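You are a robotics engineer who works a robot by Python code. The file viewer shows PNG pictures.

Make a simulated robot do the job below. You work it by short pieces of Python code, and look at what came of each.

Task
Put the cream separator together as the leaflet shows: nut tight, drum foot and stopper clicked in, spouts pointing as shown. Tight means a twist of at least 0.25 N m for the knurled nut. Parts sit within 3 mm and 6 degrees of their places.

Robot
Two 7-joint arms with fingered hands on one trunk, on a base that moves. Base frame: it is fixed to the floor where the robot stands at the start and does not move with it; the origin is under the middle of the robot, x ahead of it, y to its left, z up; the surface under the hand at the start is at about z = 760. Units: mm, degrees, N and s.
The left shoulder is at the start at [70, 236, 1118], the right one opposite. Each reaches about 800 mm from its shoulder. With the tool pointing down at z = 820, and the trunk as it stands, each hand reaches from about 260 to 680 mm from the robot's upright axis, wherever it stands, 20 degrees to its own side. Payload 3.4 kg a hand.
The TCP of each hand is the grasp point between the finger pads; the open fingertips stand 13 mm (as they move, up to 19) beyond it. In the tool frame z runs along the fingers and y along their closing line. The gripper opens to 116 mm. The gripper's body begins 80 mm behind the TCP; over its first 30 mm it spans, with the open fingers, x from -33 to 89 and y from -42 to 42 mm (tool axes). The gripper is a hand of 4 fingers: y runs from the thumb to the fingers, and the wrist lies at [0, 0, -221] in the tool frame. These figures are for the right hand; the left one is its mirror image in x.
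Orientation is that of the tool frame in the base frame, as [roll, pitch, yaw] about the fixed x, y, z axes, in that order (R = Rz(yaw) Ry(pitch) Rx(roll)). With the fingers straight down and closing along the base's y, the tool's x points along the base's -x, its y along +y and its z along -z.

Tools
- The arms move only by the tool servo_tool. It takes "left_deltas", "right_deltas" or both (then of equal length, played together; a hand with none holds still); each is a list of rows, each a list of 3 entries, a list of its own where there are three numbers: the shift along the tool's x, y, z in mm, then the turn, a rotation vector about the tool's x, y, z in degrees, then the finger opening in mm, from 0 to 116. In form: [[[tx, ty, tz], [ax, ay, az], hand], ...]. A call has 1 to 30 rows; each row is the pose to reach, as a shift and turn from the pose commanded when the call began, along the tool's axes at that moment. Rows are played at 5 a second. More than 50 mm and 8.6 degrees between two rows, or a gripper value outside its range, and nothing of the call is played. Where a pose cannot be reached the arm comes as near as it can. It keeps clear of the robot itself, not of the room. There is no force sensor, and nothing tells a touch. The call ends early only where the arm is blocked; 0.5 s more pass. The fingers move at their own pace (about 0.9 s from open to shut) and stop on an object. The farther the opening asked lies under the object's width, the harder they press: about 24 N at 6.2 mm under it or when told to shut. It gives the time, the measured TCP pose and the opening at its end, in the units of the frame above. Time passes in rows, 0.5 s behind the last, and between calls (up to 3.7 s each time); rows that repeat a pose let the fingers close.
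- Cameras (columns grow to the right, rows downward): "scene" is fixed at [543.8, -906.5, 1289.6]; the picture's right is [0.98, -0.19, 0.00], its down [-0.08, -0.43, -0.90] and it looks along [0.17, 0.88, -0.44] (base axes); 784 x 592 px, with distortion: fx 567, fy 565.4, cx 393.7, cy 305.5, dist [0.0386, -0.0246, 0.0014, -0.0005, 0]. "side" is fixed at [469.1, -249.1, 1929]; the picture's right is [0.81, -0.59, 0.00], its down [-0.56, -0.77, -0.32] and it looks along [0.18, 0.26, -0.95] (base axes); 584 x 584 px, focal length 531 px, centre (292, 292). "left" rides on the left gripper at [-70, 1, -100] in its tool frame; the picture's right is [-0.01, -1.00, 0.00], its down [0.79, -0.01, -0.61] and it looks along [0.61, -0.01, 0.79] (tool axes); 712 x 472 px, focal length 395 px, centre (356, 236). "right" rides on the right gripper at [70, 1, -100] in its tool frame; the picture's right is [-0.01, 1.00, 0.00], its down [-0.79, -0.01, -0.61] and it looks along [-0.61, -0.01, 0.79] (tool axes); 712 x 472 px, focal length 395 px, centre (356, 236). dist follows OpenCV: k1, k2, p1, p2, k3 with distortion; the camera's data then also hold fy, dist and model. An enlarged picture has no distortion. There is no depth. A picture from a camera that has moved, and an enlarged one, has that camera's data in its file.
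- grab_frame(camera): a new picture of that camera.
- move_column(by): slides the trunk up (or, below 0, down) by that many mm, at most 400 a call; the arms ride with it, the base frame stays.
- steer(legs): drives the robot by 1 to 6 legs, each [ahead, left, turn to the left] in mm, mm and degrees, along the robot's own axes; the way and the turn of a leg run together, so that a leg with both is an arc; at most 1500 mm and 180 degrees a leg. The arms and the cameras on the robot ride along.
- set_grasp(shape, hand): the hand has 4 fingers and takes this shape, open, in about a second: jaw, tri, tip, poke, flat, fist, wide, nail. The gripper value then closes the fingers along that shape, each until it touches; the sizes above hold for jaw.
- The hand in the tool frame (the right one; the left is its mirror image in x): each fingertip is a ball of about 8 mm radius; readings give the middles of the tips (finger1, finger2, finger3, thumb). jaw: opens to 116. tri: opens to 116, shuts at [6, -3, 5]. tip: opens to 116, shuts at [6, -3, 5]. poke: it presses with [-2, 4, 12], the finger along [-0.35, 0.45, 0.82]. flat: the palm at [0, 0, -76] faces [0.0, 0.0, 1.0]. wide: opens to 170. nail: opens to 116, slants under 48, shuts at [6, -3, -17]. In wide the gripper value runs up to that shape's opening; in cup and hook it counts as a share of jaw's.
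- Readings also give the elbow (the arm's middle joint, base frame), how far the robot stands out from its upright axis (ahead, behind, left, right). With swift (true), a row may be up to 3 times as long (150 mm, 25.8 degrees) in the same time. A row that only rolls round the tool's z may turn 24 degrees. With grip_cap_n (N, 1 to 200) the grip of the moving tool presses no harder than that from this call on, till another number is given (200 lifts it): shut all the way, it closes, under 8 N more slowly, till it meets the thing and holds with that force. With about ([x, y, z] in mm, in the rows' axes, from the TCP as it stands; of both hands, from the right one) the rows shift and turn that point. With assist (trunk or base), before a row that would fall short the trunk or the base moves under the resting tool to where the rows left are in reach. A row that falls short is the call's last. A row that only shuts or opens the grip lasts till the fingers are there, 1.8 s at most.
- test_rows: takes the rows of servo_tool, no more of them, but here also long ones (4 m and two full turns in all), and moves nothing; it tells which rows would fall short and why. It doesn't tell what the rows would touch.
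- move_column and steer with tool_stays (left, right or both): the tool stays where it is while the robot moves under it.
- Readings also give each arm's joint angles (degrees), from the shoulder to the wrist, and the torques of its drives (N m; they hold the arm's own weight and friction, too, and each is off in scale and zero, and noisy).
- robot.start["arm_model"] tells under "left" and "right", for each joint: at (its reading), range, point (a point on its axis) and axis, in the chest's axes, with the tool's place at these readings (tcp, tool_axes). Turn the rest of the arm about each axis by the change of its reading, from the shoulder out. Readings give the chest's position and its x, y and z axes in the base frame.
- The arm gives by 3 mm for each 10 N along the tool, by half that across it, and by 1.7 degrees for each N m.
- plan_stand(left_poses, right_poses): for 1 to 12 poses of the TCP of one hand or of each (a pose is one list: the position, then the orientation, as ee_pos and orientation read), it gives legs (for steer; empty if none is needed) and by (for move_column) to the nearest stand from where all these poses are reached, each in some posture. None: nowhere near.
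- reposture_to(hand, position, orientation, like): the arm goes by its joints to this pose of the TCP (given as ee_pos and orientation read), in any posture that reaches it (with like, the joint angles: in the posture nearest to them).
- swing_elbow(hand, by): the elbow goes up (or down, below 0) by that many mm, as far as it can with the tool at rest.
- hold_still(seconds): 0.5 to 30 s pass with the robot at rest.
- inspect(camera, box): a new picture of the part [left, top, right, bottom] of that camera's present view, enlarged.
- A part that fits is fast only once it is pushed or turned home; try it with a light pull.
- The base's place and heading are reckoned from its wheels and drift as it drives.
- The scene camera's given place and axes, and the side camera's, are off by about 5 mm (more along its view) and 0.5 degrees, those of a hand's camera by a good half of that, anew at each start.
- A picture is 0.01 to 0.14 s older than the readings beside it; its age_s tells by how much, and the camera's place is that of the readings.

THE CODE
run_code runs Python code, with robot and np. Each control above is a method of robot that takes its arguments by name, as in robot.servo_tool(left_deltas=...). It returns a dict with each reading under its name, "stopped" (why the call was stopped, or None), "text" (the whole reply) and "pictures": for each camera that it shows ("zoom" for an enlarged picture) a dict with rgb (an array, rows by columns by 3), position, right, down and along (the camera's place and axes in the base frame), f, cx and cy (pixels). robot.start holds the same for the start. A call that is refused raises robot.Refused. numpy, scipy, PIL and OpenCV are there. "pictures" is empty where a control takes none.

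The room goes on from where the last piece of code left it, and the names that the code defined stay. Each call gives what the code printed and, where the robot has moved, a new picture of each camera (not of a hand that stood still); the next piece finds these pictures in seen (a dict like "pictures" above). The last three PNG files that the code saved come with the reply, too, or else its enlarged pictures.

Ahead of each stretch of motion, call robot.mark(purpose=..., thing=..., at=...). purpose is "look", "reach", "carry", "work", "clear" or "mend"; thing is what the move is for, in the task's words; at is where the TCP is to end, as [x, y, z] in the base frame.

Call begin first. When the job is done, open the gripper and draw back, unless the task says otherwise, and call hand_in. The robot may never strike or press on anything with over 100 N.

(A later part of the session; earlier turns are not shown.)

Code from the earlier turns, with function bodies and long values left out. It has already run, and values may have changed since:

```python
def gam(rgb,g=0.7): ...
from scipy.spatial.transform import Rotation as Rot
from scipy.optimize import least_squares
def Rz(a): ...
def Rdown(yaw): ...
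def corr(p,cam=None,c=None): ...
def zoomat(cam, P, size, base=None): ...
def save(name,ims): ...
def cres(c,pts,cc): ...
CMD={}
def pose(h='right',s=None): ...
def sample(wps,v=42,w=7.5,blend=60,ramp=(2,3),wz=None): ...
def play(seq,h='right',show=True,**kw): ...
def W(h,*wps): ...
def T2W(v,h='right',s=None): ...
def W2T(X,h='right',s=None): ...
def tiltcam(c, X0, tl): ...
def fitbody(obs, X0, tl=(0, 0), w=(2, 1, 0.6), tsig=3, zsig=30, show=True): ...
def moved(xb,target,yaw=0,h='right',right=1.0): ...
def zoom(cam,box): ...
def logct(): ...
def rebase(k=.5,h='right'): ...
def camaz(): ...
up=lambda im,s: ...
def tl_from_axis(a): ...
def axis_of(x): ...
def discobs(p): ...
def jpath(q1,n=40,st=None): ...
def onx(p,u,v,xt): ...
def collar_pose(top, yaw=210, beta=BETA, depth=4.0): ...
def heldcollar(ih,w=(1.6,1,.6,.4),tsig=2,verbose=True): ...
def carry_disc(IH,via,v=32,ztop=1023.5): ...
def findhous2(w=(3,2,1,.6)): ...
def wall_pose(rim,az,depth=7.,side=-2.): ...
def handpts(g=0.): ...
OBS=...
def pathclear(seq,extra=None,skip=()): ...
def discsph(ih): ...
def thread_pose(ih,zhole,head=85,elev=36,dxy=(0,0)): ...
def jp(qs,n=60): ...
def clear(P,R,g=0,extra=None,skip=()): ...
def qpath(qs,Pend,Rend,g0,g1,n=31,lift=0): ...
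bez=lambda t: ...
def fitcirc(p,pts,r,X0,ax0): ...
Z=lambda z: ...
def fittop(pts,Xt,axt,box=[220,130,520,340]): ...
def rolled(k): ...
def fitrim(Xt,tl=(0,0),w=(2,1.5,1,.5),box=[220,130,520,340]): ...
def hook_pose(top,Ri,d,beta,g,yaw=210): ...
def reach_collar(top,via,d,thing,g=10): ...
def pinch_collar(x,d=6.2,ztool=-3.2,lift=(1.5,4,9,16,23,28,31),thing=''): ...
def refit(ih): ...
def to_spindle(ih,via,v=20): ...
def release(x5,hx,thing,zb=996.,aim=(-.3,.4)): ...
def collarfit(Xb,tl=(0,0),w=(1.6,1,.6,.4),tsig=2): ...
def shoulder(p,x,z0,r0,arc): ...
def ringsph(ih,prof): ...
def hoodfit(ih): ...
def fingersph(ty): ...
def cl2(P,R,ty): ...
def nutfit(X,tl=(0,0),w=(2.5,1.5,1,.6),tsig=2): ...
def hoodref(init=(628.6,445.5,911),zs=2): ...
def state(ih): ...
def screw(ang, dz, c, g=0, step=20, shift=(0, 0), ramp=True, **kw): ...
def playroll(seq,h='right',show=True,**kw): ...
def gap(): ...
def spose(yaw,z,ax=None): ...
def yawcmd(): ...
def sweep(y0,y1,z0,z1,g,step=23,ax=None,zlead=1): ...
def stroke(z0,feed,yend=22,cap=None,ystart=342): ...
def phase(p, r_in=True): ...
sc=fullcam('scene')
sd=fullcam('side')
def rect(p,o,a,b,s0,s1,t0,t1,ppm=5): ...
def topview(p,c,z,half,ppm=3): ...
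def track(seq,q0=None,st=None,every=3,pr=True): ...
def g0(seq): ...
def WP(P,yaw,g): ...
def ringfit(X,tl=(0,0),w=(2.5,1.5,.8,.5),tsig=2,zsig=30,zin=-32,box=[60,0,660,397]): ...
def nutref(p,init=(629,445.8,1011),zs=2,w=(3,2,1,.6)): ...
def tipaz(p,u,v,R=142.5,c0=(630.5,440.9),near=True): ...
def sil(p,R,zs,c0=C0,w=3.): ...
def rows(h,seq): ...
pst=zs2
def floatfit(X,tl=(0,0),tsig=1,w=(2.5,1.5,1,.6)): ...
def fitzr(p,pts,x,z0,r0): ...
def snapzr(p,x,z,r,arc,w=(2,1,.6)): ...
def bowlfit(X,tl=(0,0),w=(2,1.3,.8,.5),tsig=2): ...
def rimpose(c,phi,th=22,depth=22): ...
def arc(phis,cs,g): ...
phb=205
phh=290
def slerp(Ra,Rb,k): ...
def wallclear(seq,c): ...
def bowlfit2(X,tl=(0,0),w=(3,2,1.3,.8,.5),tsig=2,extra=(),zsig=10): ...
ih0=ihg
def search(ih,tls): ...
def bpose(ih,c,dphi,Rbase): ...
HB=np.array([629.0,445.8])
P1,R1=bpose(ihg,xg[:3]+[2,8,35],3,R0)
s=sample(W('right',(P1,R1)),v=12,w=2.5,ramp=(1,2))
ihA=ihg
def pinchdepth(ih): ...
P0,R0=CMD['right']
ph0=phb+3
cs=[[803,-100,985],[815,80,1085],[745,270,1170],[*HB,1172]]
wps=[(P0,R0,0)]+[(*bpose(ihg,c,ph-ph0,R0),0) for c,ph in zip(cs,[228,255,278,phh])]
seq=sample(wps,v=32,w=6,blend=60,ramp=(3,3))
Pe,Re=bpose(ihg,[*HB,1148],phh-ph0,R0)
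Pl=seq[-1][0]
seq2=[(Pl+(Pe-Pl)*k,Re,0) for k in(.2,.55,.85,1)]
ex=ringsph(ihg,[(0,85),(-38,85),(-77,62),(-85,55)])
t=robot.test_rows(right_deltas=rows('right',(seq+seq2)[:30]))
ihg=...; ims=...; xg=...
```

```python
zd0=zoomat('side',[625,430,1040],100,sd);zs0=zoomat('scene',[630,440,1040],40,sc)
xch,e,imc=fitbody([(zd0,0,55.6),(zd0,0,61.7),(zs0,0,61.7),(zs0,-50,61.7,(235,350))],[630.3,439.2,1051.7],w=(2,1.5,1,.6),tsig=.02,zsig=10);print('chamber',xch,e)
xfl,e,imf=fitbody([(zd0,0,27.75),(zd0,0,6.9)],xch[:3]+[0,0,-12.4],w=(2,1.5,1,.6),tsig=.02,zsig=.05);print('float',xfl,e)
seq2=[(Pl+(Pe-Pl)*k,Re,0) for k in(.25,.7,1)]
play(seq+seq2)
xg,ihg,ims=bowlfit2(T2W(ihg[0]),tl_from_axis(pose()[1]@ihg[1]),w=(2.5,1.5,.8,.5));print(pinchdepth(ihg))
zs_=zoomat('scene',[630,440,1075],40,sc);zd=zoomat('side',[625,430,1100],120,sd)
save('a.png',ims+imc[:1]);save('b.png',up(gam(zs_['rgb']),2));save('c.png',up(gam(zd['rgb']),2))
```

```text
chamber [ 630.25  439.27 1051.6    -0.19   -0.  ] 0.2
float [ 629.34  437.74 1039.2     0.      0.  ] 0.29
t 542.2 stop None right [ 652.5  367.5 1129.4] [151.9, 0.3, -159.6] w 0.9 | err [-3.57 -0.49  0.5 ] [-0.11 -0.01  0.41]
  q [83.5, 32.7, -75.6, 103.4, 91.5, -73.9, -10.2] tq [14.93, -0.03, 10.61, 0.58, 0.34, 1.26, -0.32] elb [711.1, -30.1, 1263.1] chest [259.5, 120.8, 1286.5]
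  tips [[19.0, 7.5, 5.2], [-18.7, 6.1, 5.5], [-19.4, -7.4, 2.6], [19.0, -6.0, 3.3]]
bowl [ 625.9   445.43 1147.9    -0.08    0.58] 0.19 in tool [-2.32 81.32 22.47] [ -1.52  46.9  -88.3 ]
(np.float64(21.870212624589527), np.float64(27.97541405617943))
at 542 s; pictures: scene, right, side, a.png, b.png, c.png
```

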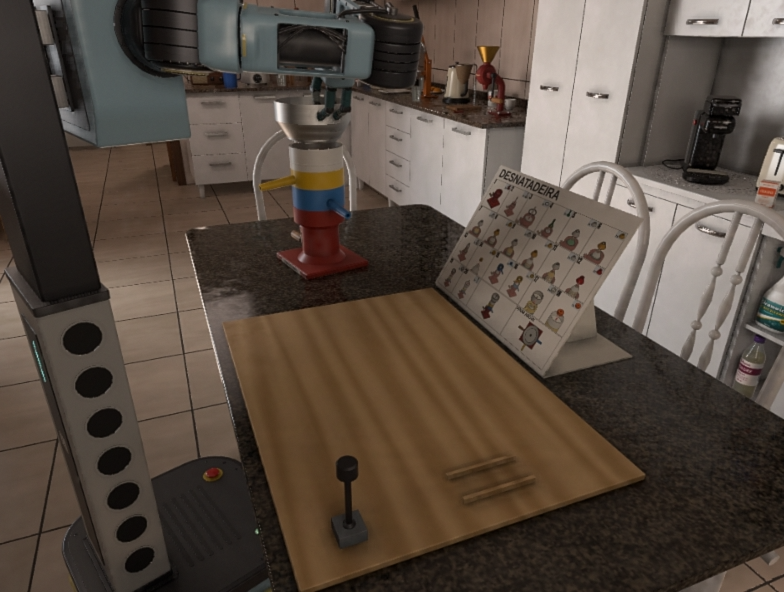

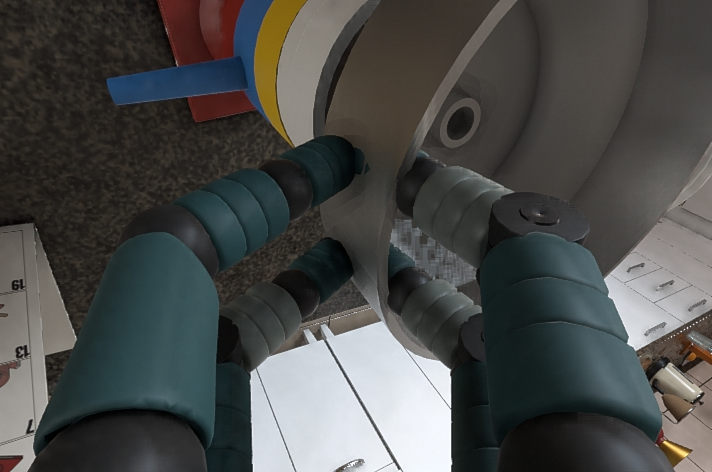

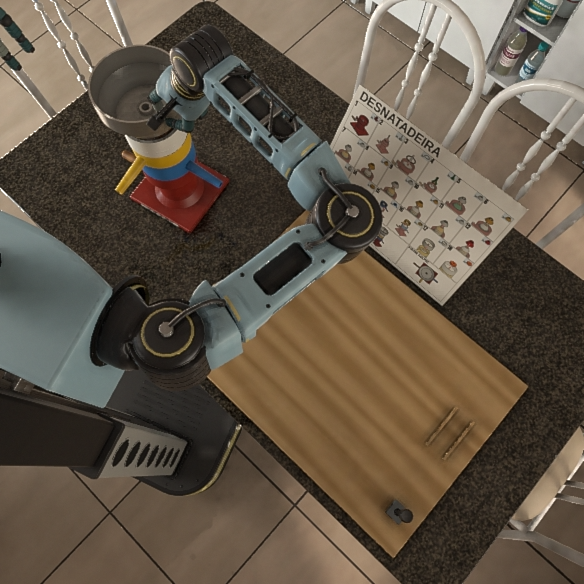

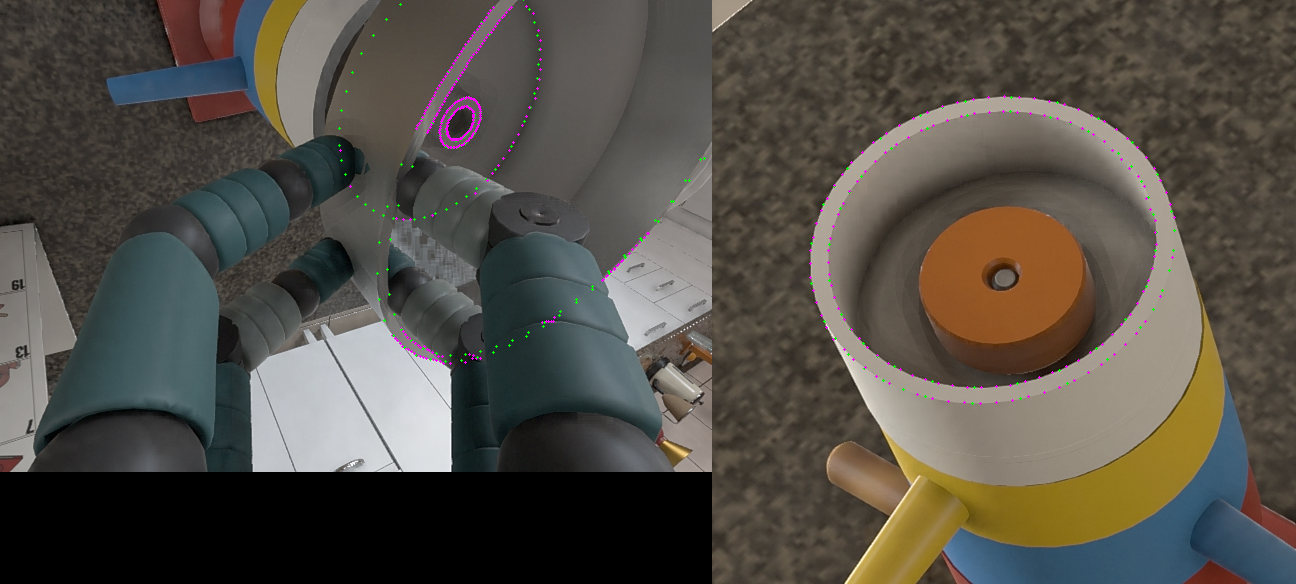

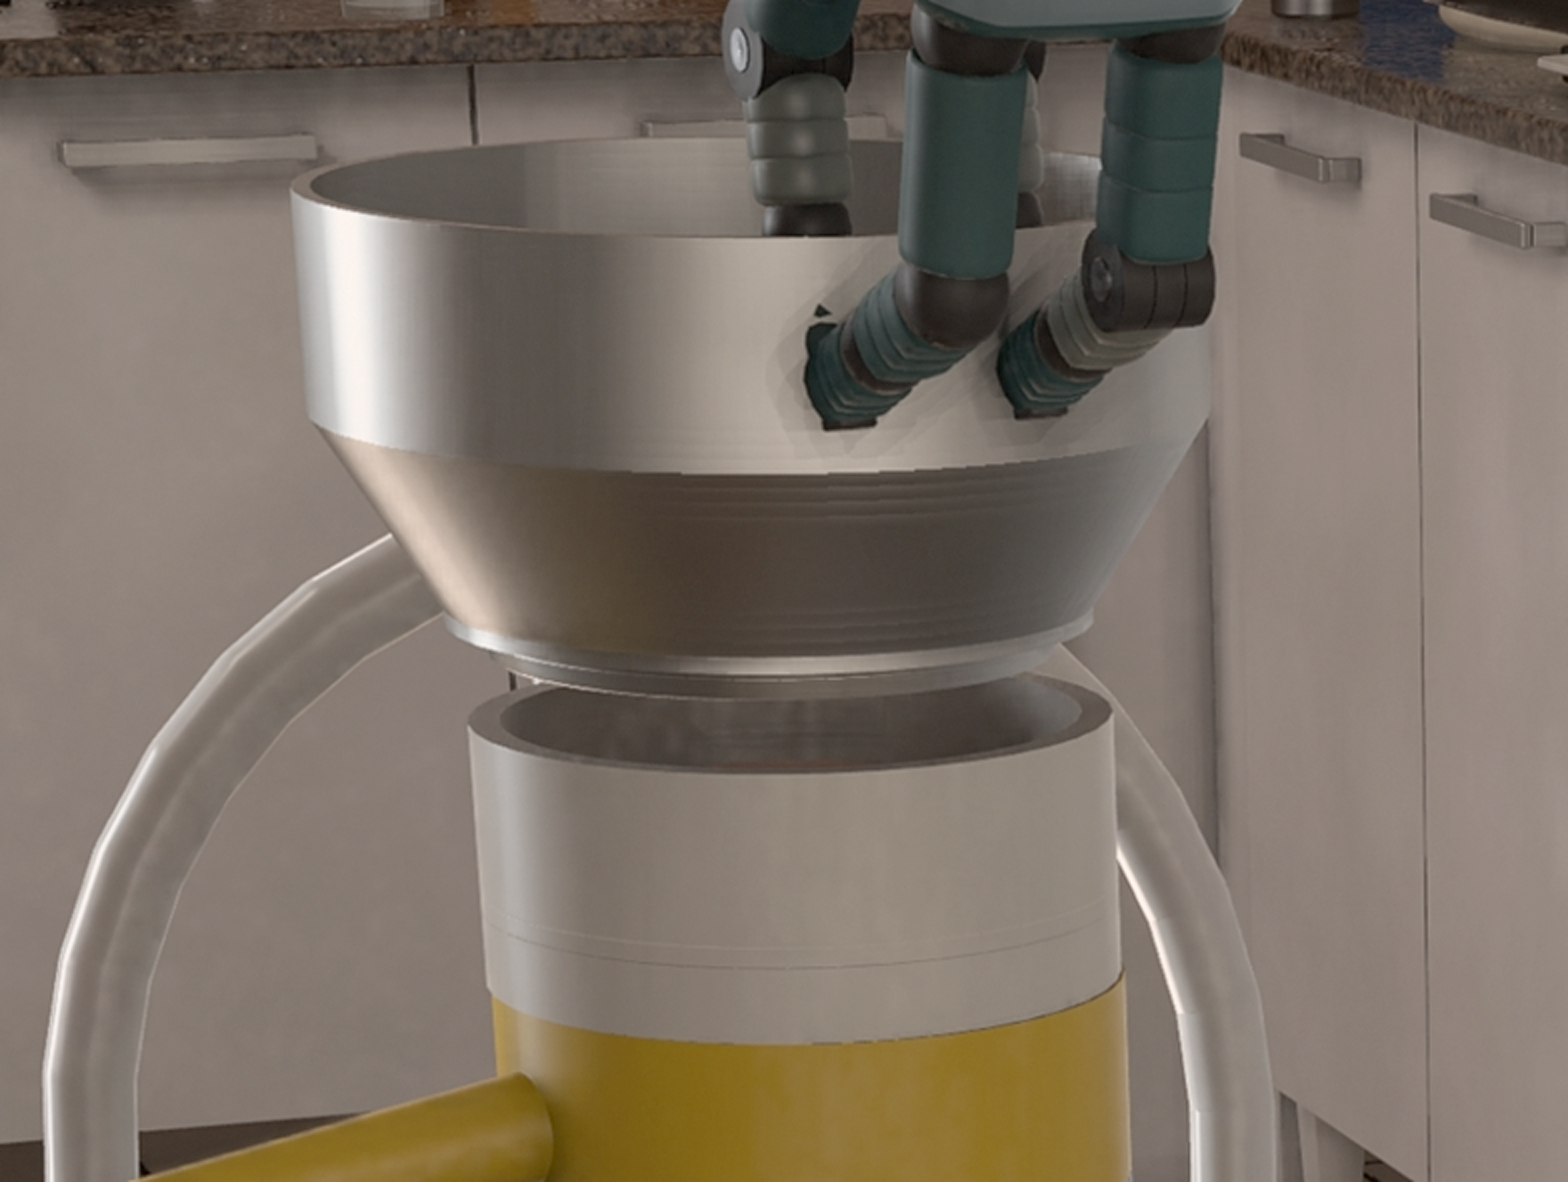

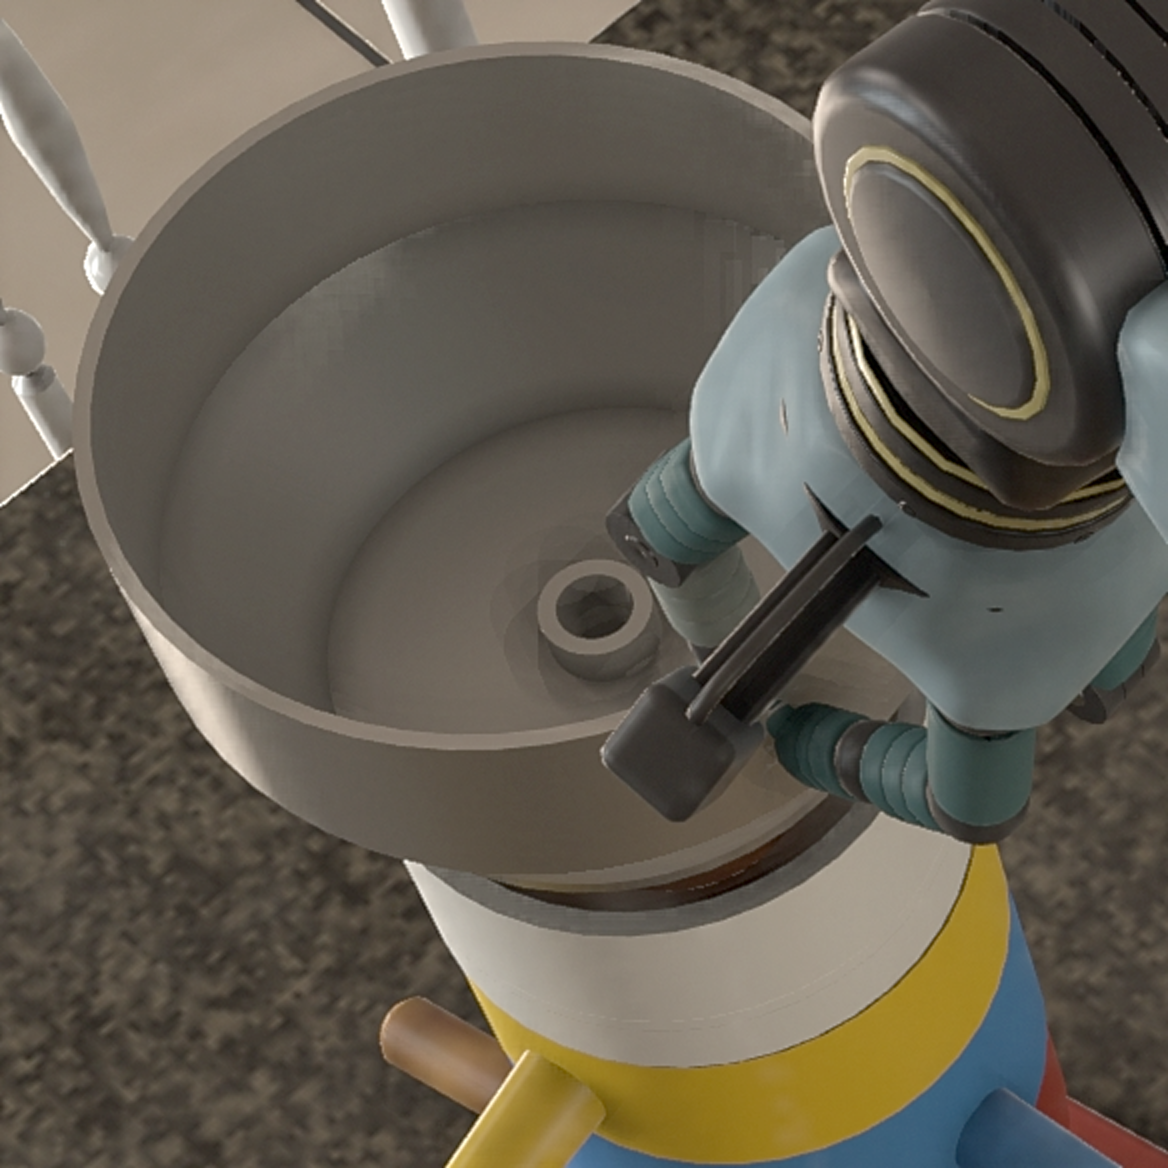

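```python
xb2,e,im1=fitbody([(zd,0,81.25,(50,255)),(zd,0,84.8,(50,255)),(zd,-66.7,12),(zd,-66.7,8.05),(zs_,0,84.8,(100,265))],[627,439.3,1148.5],tl=(-.1,.6),w=(2.5,1.5,1,.6),tsig=.5,zsig=10);print('bowl',xb2,e)
c=corr(zs_)
for nm,pts,z0,r0 in [('seat',[(444,616),(770,677),(1092,613),(560,663),(980,659)],1070,62),('lip',[(515,672),(770,701),(1040,665),(640,694),(900,694)],1064,52),('knee',[(309,415),(770,476),(1210,412),(520,465),(1020,463)],1106,84.8)]:
    pts=np.array(pts)/2;s=least_squares(lambda y:cres(tiltcam(c,xb2[:3],xb2[3:]),pts,(0,0,y[0],y[1])),[z0-1148,r0]);print(nm,s.x,abs(s.fun).max())
seat=xb2[:3]-77.5*axis_of(xb2);print('seat - chamber',seat-xch[:3])
print(sil(zs_,61.7,np.arange(1035,1048,2)))
save('a.png',im1)
```

```text
bowl [ 628.25  439.67 1147.75   -0.15    0.71] 0.21
seat [-78.56  61.94] 1.157244496931354
lip [-84.54  53.42] 0.554954312013852
knee [-39.99  84.48] 0.6539144504052263
seat - chamber [-2.96  0.2  18.66]
(np.float64(-0.1), np.float64(61.85))
at 542 s; pictures: a.png
```

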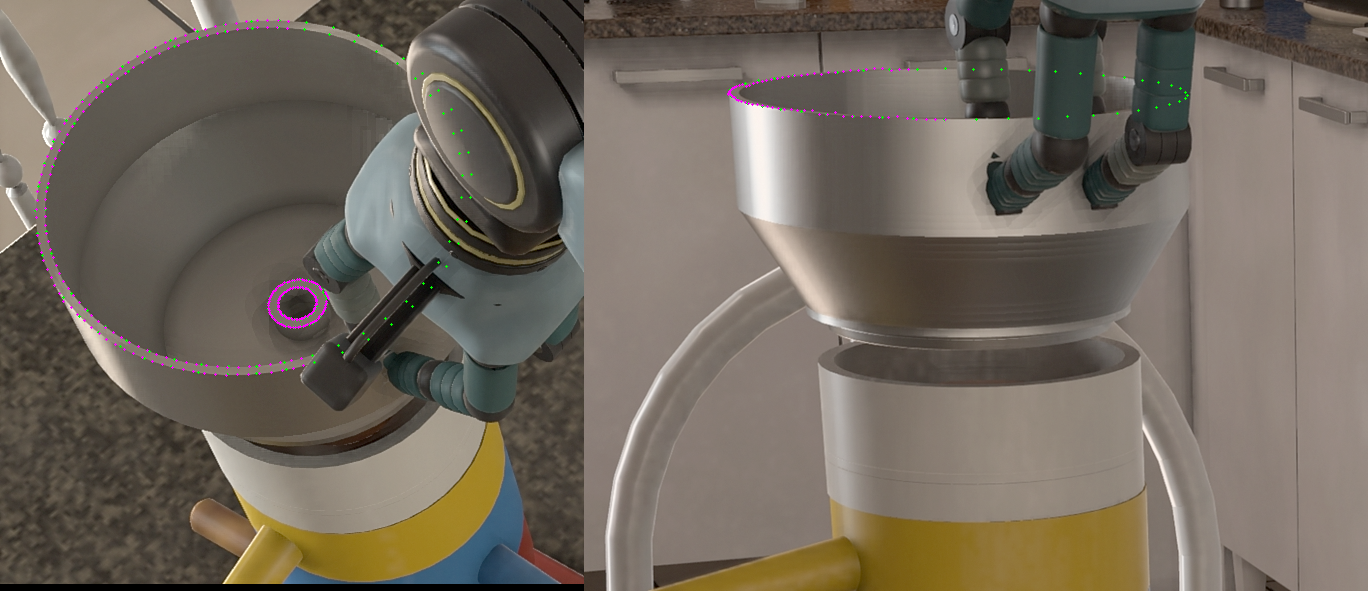

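```python
xs=np.r_[xg[:3]-78.5*axis_of(xg),(xg[3:]+xb2[3:])/2]
rebase(.8)
P1,R1=moved(xs,xs[:3]+[2.96,-0.25,-17.6]);P0,R0=CMD['right'];print(P1-P0)
seq=[(P0+.6*(P1+[0,0,15]-P0),slerp(R0,R1,.6),0)]+[(P1+[0,0,d],R1,0) for d in(13,9,6,3.5,1.2,-0.8)]
play(seq)
xg,ihg,ims=bowlfit2(T2W(ihg[0]),tl_from_axis(pose()[1]@ihg[1]),w=(2.5,1.5,.8,.5));print(pinchdepth(ihg))
zs_=zoomat('scene',[630,440,1075],40,sc);zd=zoomat('side',[625,430,1090],120,sd)
xb2,e,im1=fitbody([(zd,0,81.25,(50,255)),(zd,0,84.8,(50,255)),(zd,-66.7,12),(zd,-66.7,8.05),(zs_,0,84.8,(100,265))],xch[:3]+[0,0,78.5],w=(2.5,1.5,1,.6),tsig=.5,zsig=10);print('bowl',xb2,e,'seat - chamber',xb2[:3]-78.5*axis_of(xb2)-xch[:3])
save('a.png',im1);save('b.png',up(gam(zs_['rgb']),2))
```

```text
[  2.28  -0.37 -17.45]
t 544.3 stop None right [ 653.8  366.6 1111.2] [151.9, 0.8, -159.6] w 0.8 | err [-1.7  -0.63  0.14] [0.04 0.17 0.08]
  q [81.7, 33.3, -76.7, 104.0, 89.4, -72.3, -10.7] tq [14.4, -0.78, 10.61, 0.52, 0.26, 1.28, -0.3] elb [709.9, -37.6, 1256.4] chest [259.5, 120.7, 1286.5]
  tips [[19.0, 5.9, 4.9], [-18.7, 6.1, 5.5], [-18.5, -7.4, 3.4], [18.8, -6.9, 3.0]]
bowl [ 627.01  444.26 1129.67    0.24    0.12] 0.17 in tool [-2.22 81.13 22.41] [ -1.45  46.69 -88.42]
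(np.float64(21.633194745712096), np.float64(27.83647679157921))
bowl [ 629.93  438.41 1129.94    0.11    0.29] 0.19 seat - chamber [-0.72 -0.7  -0.16]
at 544 s; pictures: scene, right, side, a.png, b.png
```

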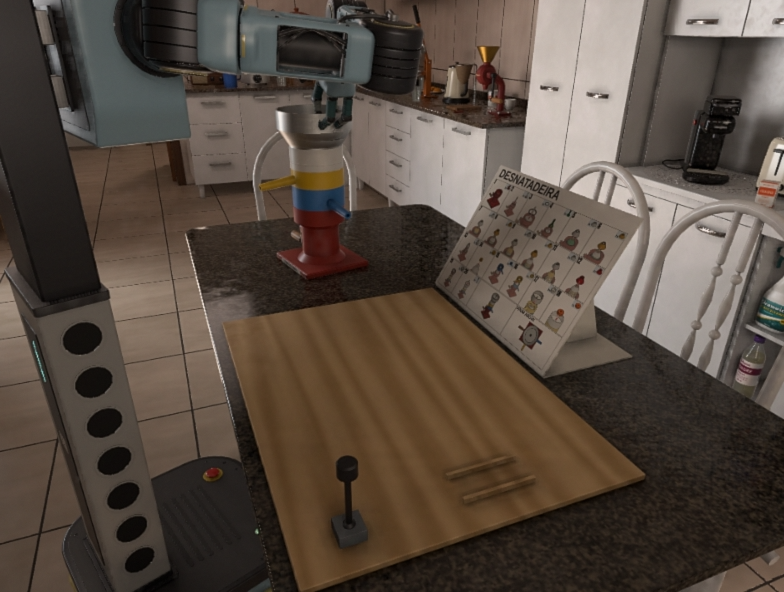

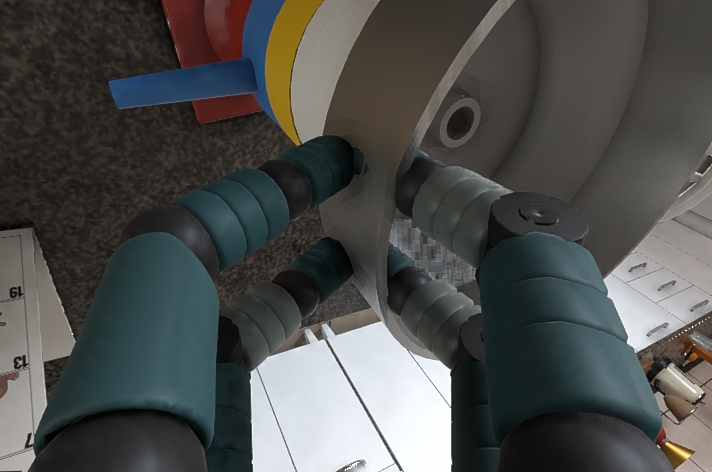

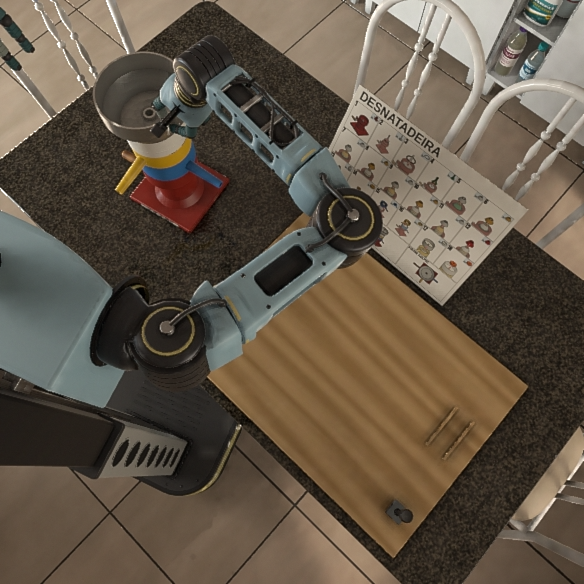

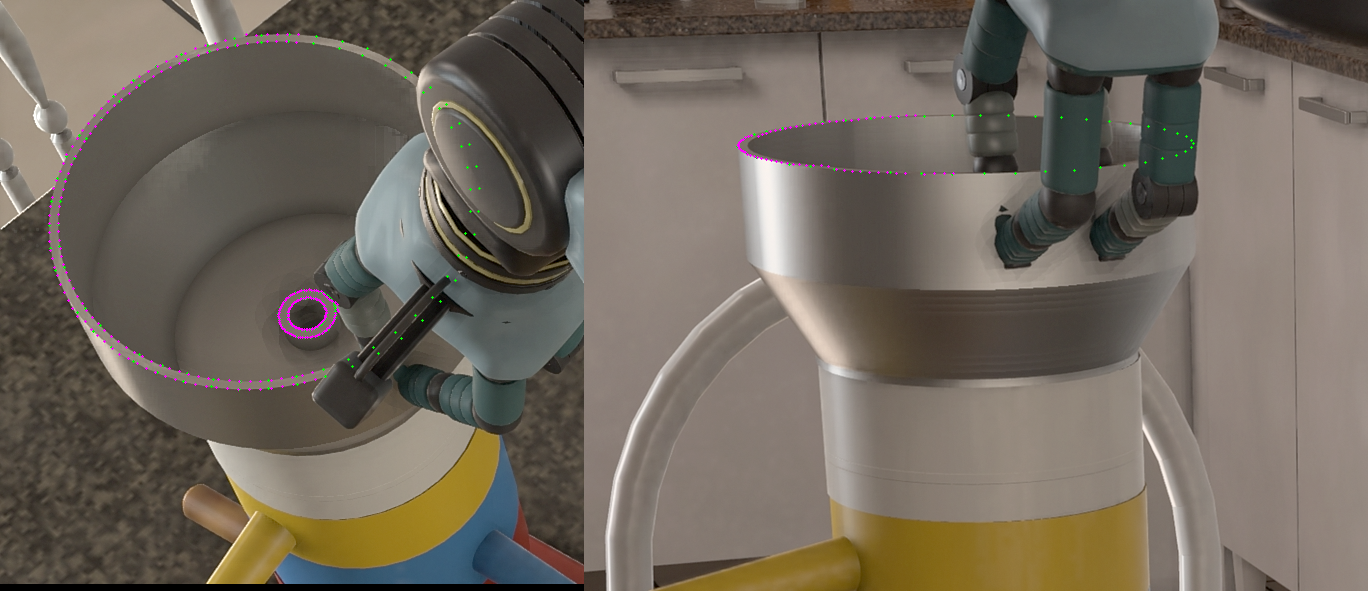

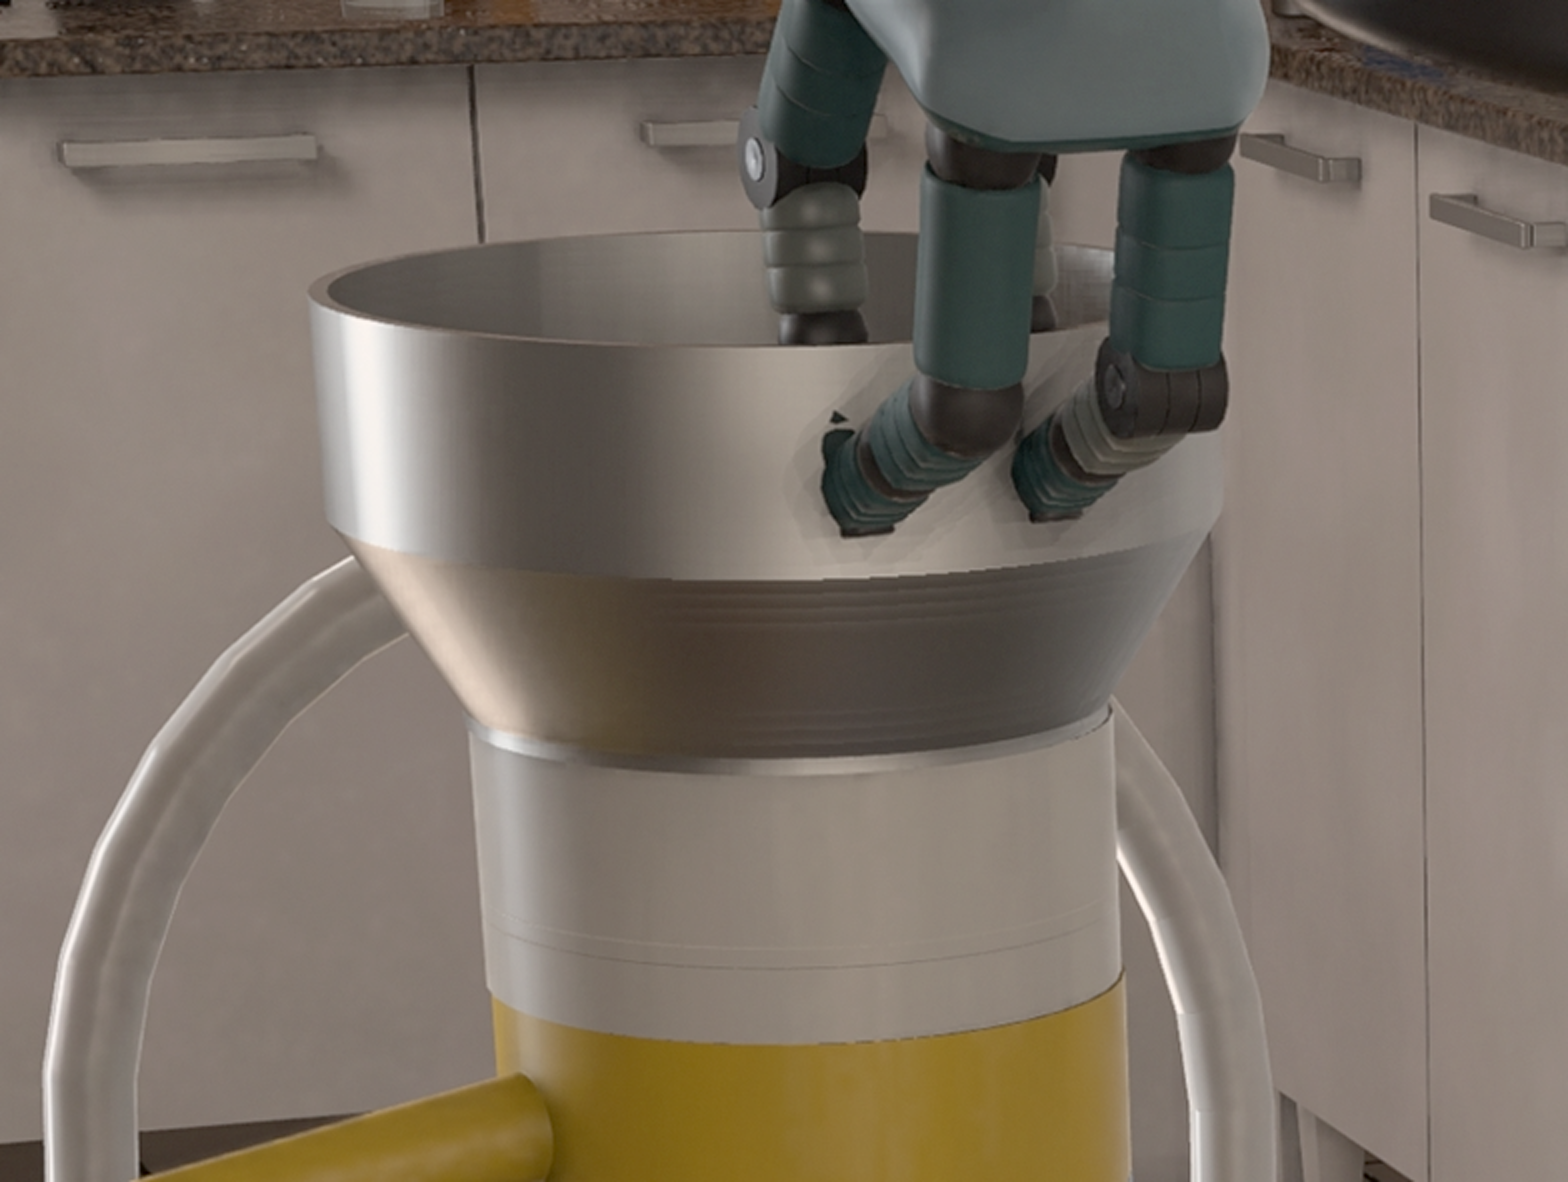

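```python
s1=zoomat('side',[595,-438,830],50,sd);s2=zoomat('scene',[592,-438,825],60,sc)
xk,e,imk=fitbody([(s1,0,9.9),(s2,0,9.9),(s2,-2,11.9,(190,350)),(s2,-18,11.9,(190,350))],[589,-439,877],w=(3,2,1,.6),tsig=.02,zsig=5);print('knob',xk,e)
xk2,e,imk2=fitbody([(pst,-18,11.9,(pst_yaw:=18-60,18+60))] if False else [(pst,-18,11.9,(-50,80)),(pst,-2,11.9,(-50,80)),(pst,0,9.9,(-50,80))],[599,-435,876.5],w=(4,3,2,1,.6),tsig=.02,zsig=1);print('knob (hand cam)',xk2,e)
save('a.png',imk);save('b.png',imk2)
```

```text
knob [ 589.63 -438.68  878.22    0.     -0.  ] 0.21
knob (hand cam) [ 599.35 -435.47  876.96   -0.     -0.  ] 0.08
at 544 s; pictures: a.png, b.png
```

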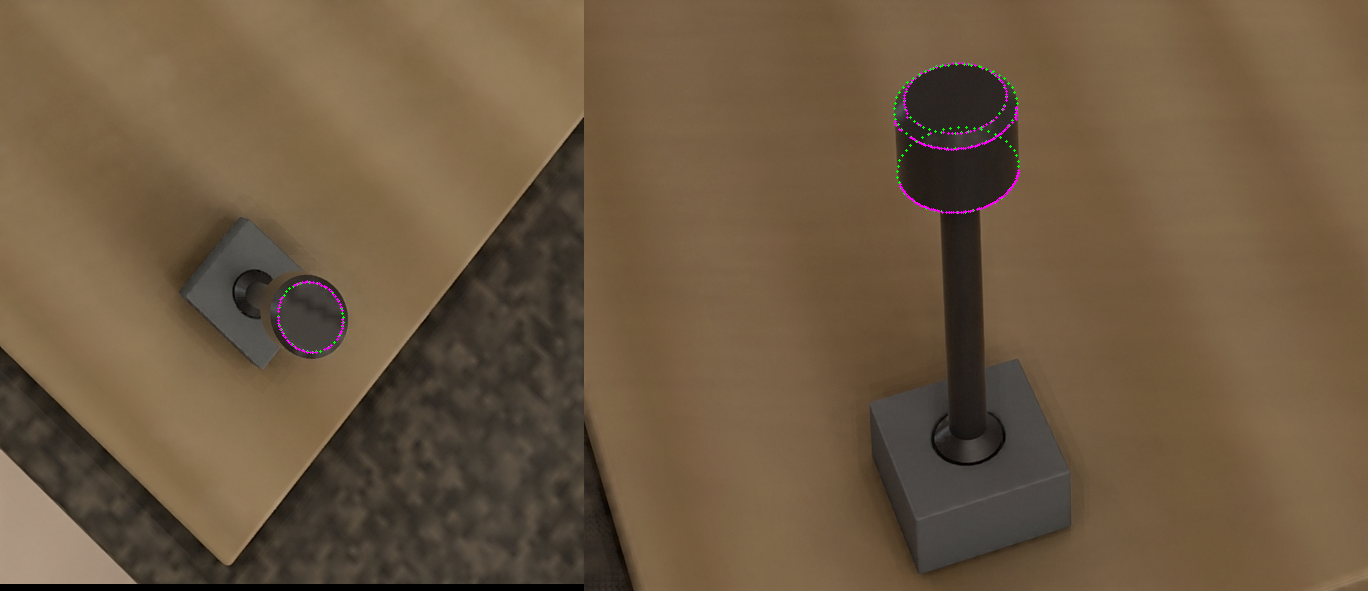

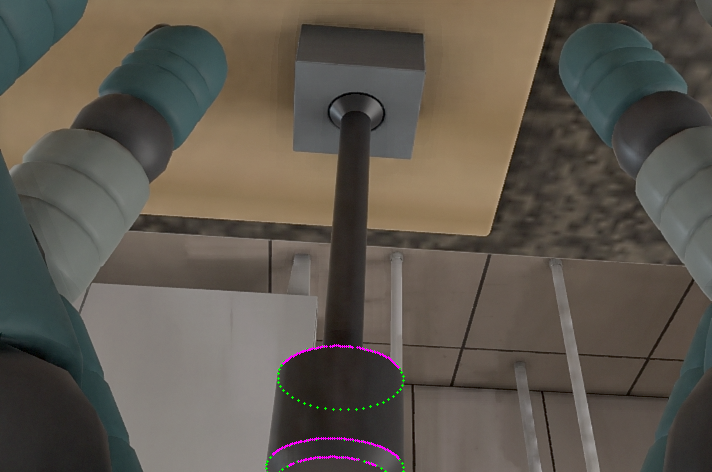

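```python
OBS['bowl']=(629,445.4,85,1130)
KN=np.array([599.,-435.3,877.]);yk=130
def knobpose(K,yaw,dz=0):
    R=Rdown(yaw);return np.array(K,float)-R@np.array([19,0,-4.5])+[0,0,dz],R
P0,R0=CMD['right'];P1=P0+[0.4,0.4,-1.0]
sA=[(P1,R0,0),(P1,R0,14),(P1+[0,0,1],R0,26)]+[(P1+[0,0,d],R0,26) for d in(12,32)]
Pk,Rk=knobpose(KN,yk)
wps=[sA[-1],(P1+[6,-22,50],R0,28),(np.array([735,150,1090.]),slerp(R0,Rk,.4),36),(np.array([735,-120,990.]),slerp(R0,Rk,.8),40),(Pk+[15,45,65],Rk,42),(Pk+[0,0,55],Rk,42),(Pk+[0,0,32],Rk,42)]
seq1=sample(wps,v=46,w=7.5,blend=60,ramp=(1,3))
print(len(seq1),wallclear(sA[2:]+seq1,np.array([P0[0]-26.8,P0[1]+77.6,1130])),pathclear(seq1,skip=('bowl',)));q=track(sA+seq1+[(Pk,Rk,42)])
t=robot.test_rows(right_deltas=rows('right',(sA+seq1+[(Pk,Rk,42)])[-30:]));print(t['text'][:300])
st2=(258.8,120.4,30.8,1418)
wp=[(*knobpose(KN,yk,130),0),(*knobpose([690,-250,1060],yk),0),(*knobpose([735,-30,1140],yk),0),(*knobpose([715,220,1235],yk),0),(*knobpose([629,445,1252],yk),0),(*knobpose([629,445,1160],yk),0)]
q=track(sample(wp,v=42),q,st2)
```

```text
22 (np.float64(7.0), 2, array([-19., -21.,   5.,   8.])) {'stop': (18.9, 21)}
0 [ 656.  368. 1110.] [ 81.  33. -77. 103.  89. -72. -11.] 0.0 [ 710.  -31. 1258.]
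3 [ 656.  368. 1122.] [ 82.  33. -76. 103.  90. -73. -11.] 0.0 [ 711.  -30. 1263.]
6 [ 675.  309. 1146.] [ 84.  43. -73. 110.  94. -77.  -8.] 0.0 [ 710.  -81. 1274.]
9 [ 720.  188. 1104.] [ 80.  66. -75. 121.  94. -78.  -2.] 0.0 [ 677. -184. 1272.]
12 [ 735.   62. 1057.] [ 75.  89. -78. 129.  93. -75.  -3.] 0.0 [ 605. -267. 1286.]
15 [ 735.  -66. 1010.] [ 70. 109. -86. 129.  90. -68. -10.] 0.0 [ 526. -308. 1311.]
18 [ 707. -194.  976.] [ 67. 125. -95. 124.  91. -60. -22.] 0.0 [ 455. -319. 1336.]
21 [ 659. -319.  953.] [  68.  135. -106.  112.   96.  -55.  -41.] 0.0 [ 404. -316. 1345.]
24 [ 617. -434.  931.] [  75.  136. -115.   91.  102.  -55.  -61.] 0.0 [ 391. -318. 1321.]
27 [ 611. -450.  872.] [  85.  131. -128.   80.  103.  -50.  -66.] 0.0 [ 411. -322. 1285.]
worst margin (np.float64(10.2), 2, 23) max err 0.0
every row is in reach
right fingertips at the last pose, as now bent (base frame): [[603.0, -431.0, 867.0], [627.0, -461.0, 867.0], [617.0, -469.0, 868.0], [593.0, -440.0, 869.0]]
0 [ 617. -437. 1006.] [  83.  131. -126.   84.  101.  -49.  -62.] 0.0 [ 411. -323. 1420.]
3 [ 665. -341. 1034.] [  75.  129. -116.  103.   91.  -51.  -37.] 0.0 [ 426. -322. 1444.]
6 [ 709. -229. 1069.] [  74.  122. -106.  117.   84.  -60.  -13.] 0.0 [ 462. -322. 1442.]
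9 [ 733. -113. 1111.] [ 78. 109. -97. 126.  82. -73.   9.] 0.0 [ 522. -311. 1427.]
12 [ 743.    4. 1154.] [ 83.  89. -91. 126.  85. -83.  29.] 0.0 [ 607. -266. 1413.]
15 [ 734.  122. 1199.] [ 88.  65. -88. 119.  90. -91.  45.] 0.0 [ 680. -178. 1415.]
18 [ 713.  240. 1232.] [ 92.  40. -86. 104.  93. -95.  55.] 0.0 [ 712.  -64. 1428.]
21 [ 669.  357. 1242.] [ 93.  15. -86.  83.  93. -95.  60.] 0.0 [ 692.   54. 1436.]
24 [ 641.  430. 1187.] [ 89.  -3. -90.  64.  89. -89.  57.] 0.0 [ 650.  126. 1413.]
26 [ 641.  430. 1156.] [ 86.  -3. -92.  63.  87. -86.  57.] 0.0 [ 649.  126. 1398.]
worst margin (np.float64(16.0), 2, 0) max err 0.0
at 544 s; pictures: scene, side
```

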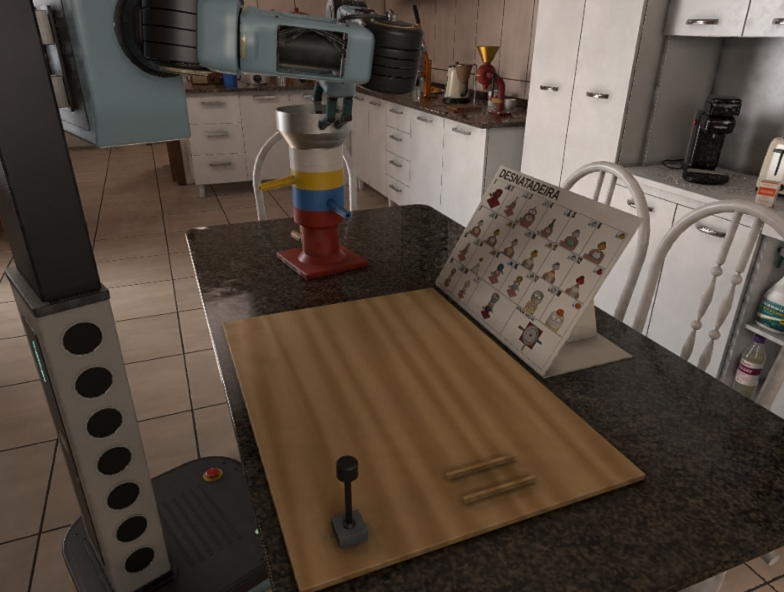

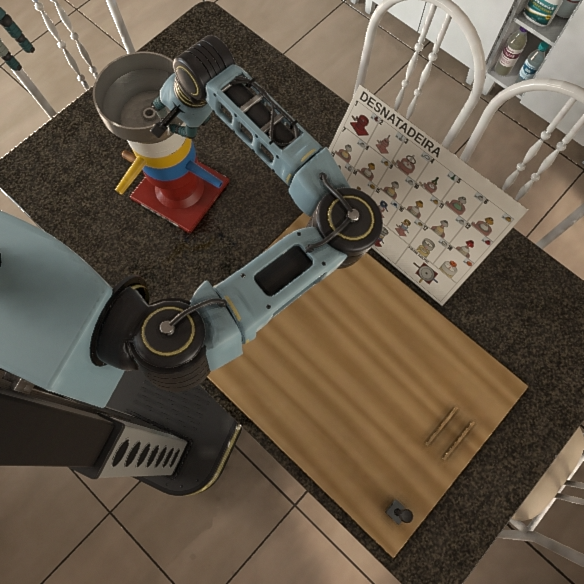

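```python
robot.mark(purpose='clear',thing='bowl',at=(P1+[0,0,32]).tolist())
play(sA,show=False)
zs_=zoomat('scene',[630,440,1075],40,sc);zd=zoomat('side',[625,430,1090],120,sd)
xb2,e,im1=fitbody([(zd,0,81.25,(50,255)),(zd,0,84.8,(50,255)),(zd,-66.7,12),(zd,-66.7,8.05),(zs_,0,84.8,(100,265))],xch[:3]+[0,0,78.5],w=(2.5,1.5,1,.6),tsig=.5,zsig=10);print('bowl',xb2,e,'seat - chamber',xb2[:3]-78.5*axis_of(xb2)-xch[:3])
save('a.png',im1)
if e<.4 and np.abs(xb2[3:]).max()<1 and np.linalg.norm(xb2[:3]-xch[:3]-[0,0,78.5])<2.2:
    robot.mark(purpose='reach',thing='stopper',at=Pk.tolist())
    play(seq1)
    pk=zoom('right',[280,20,440,126]);A=camaz()
    save('b.png',gam(pk['rgb']))
```

```text
bowl [ 630.21  439.2  1129.74   -0.13    0.13] 0.21 seat - chamber [-0.21 -0.24 -0.36]
t 552.1 stop None right [ 609.  -450.   904.5] [-179.9, 0.0, 129.8] w 39.5 | err [-2.21 -0.15  0.  ] [-0.06  0.08 -0.2 ]
  q [77.9, 133.3, -121.4, 84.8, 104.9, -51.5, -65.2] tq [-5.08, 1.59, 5.35, -1.15, 0.0, -0.1, -0.24] elb [400.2, -321.6, 1309.5] chest [258.1, 118.1, 1289.9]
  tips [[18.4, 27.4, 5.2], [-18.8, 27.8, 5.3], [-19.0, -28.1, 5.4], [18.9, -27.9, 4.8]]
at 552 s; pictures: scene, right, side, a.png, b.png
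```

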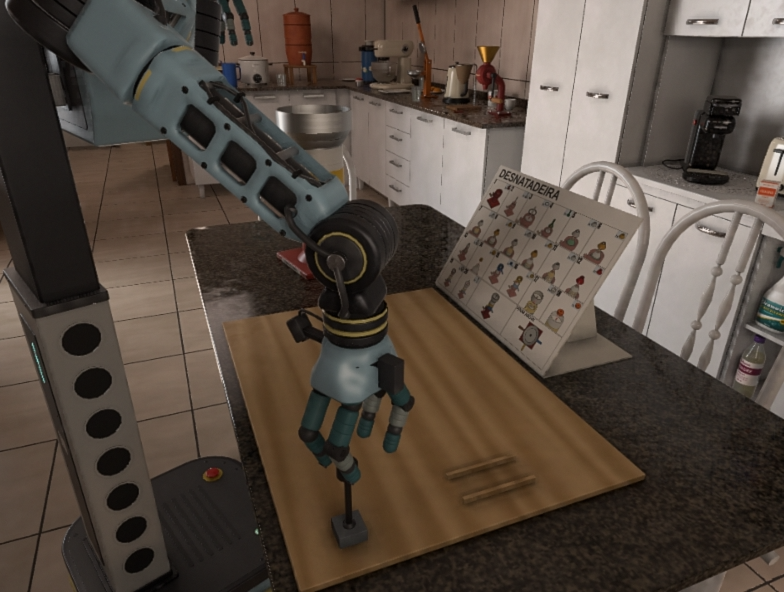

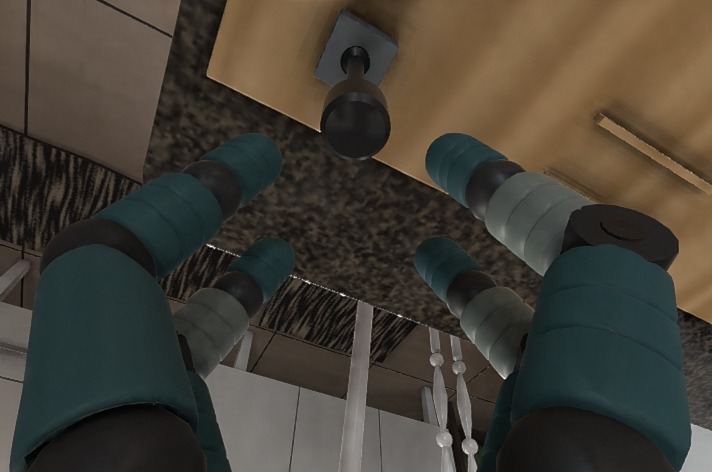

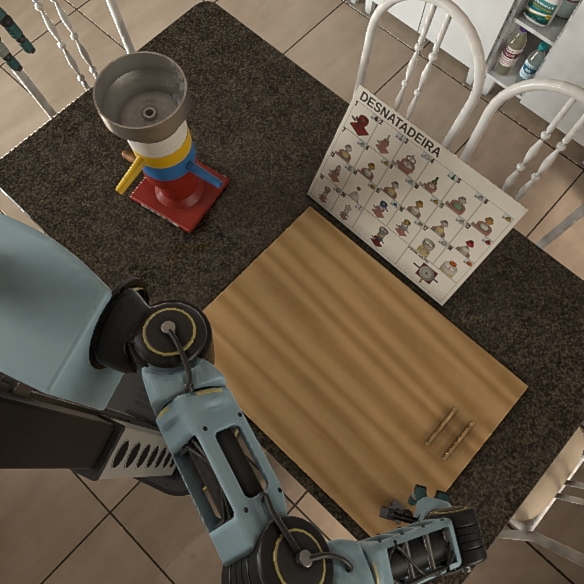

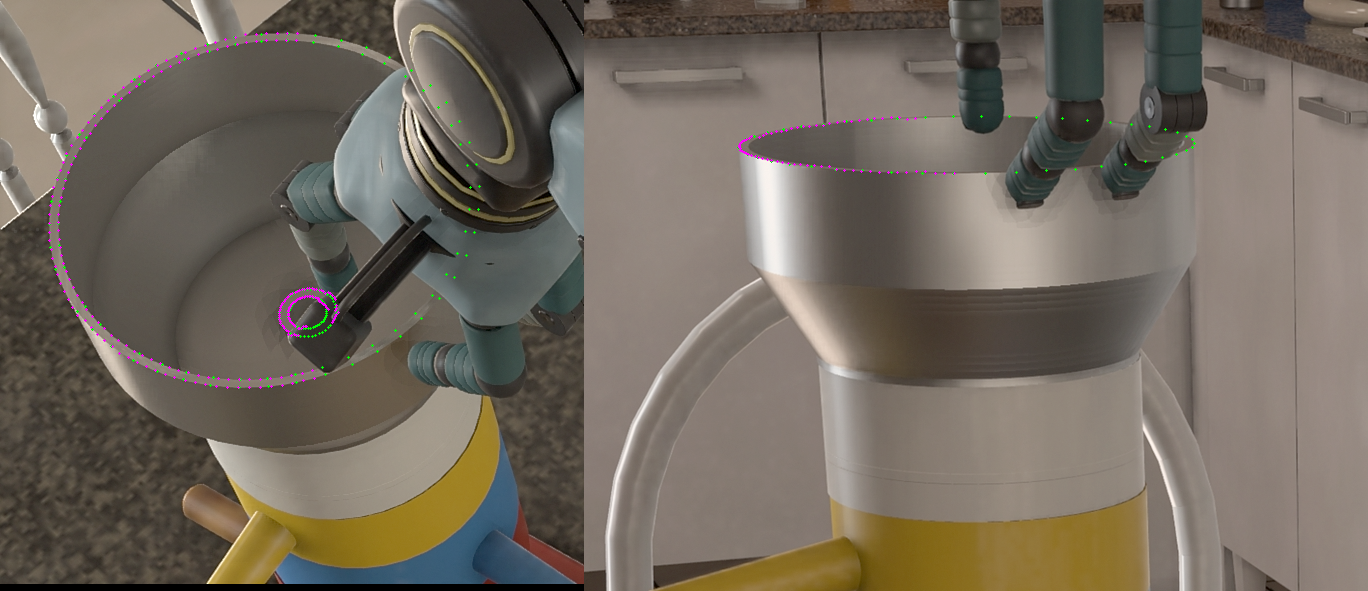

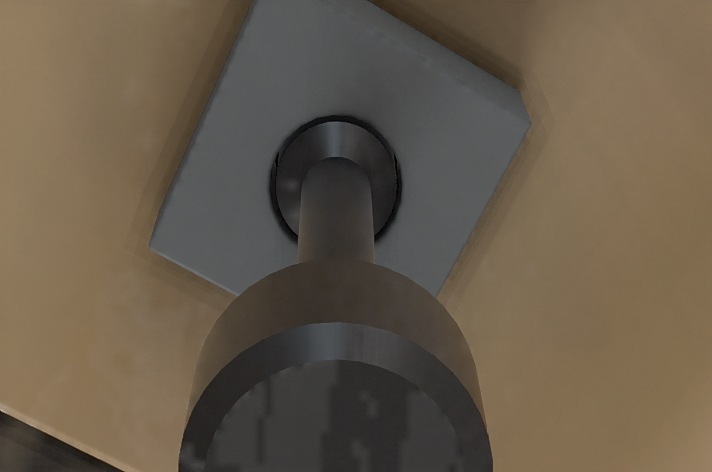

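```python
pk=zoom('right',[255,30,465,169]);A=camaz()
xk,e,imk=fitbody([(pk,0,9.9),(pk,-2,11.9),(pk,-18,11.9,(A+120,A+240))],[599,-435.3,877],w=(3,2,1,.6),tsig=.3,zsig=1.5);print('knob',xk,e,W2T(xk[:3]))
zb=zoomat('side',[630,439,1063],30,sd)
xbs,e,imb=fitbody([(zb,0,12),(zb,0,8.05)],xb2[:3]-[0,0,66.7],w=(1.5,1,.6),tsig=.02,zsig=.02);print('boss',xbs,e)
save('a.png',[imk[0],gam(zb['rgb'])])
```

```text
knob [ 597.85 -435.75  877.43   -0.22   -0.11] 0.12 [18.09  0.6  27.07]
boss [ 630.    439.21 1063.04   -0.      0.  ] 0.07
at 552 s; pictures: a.png
```

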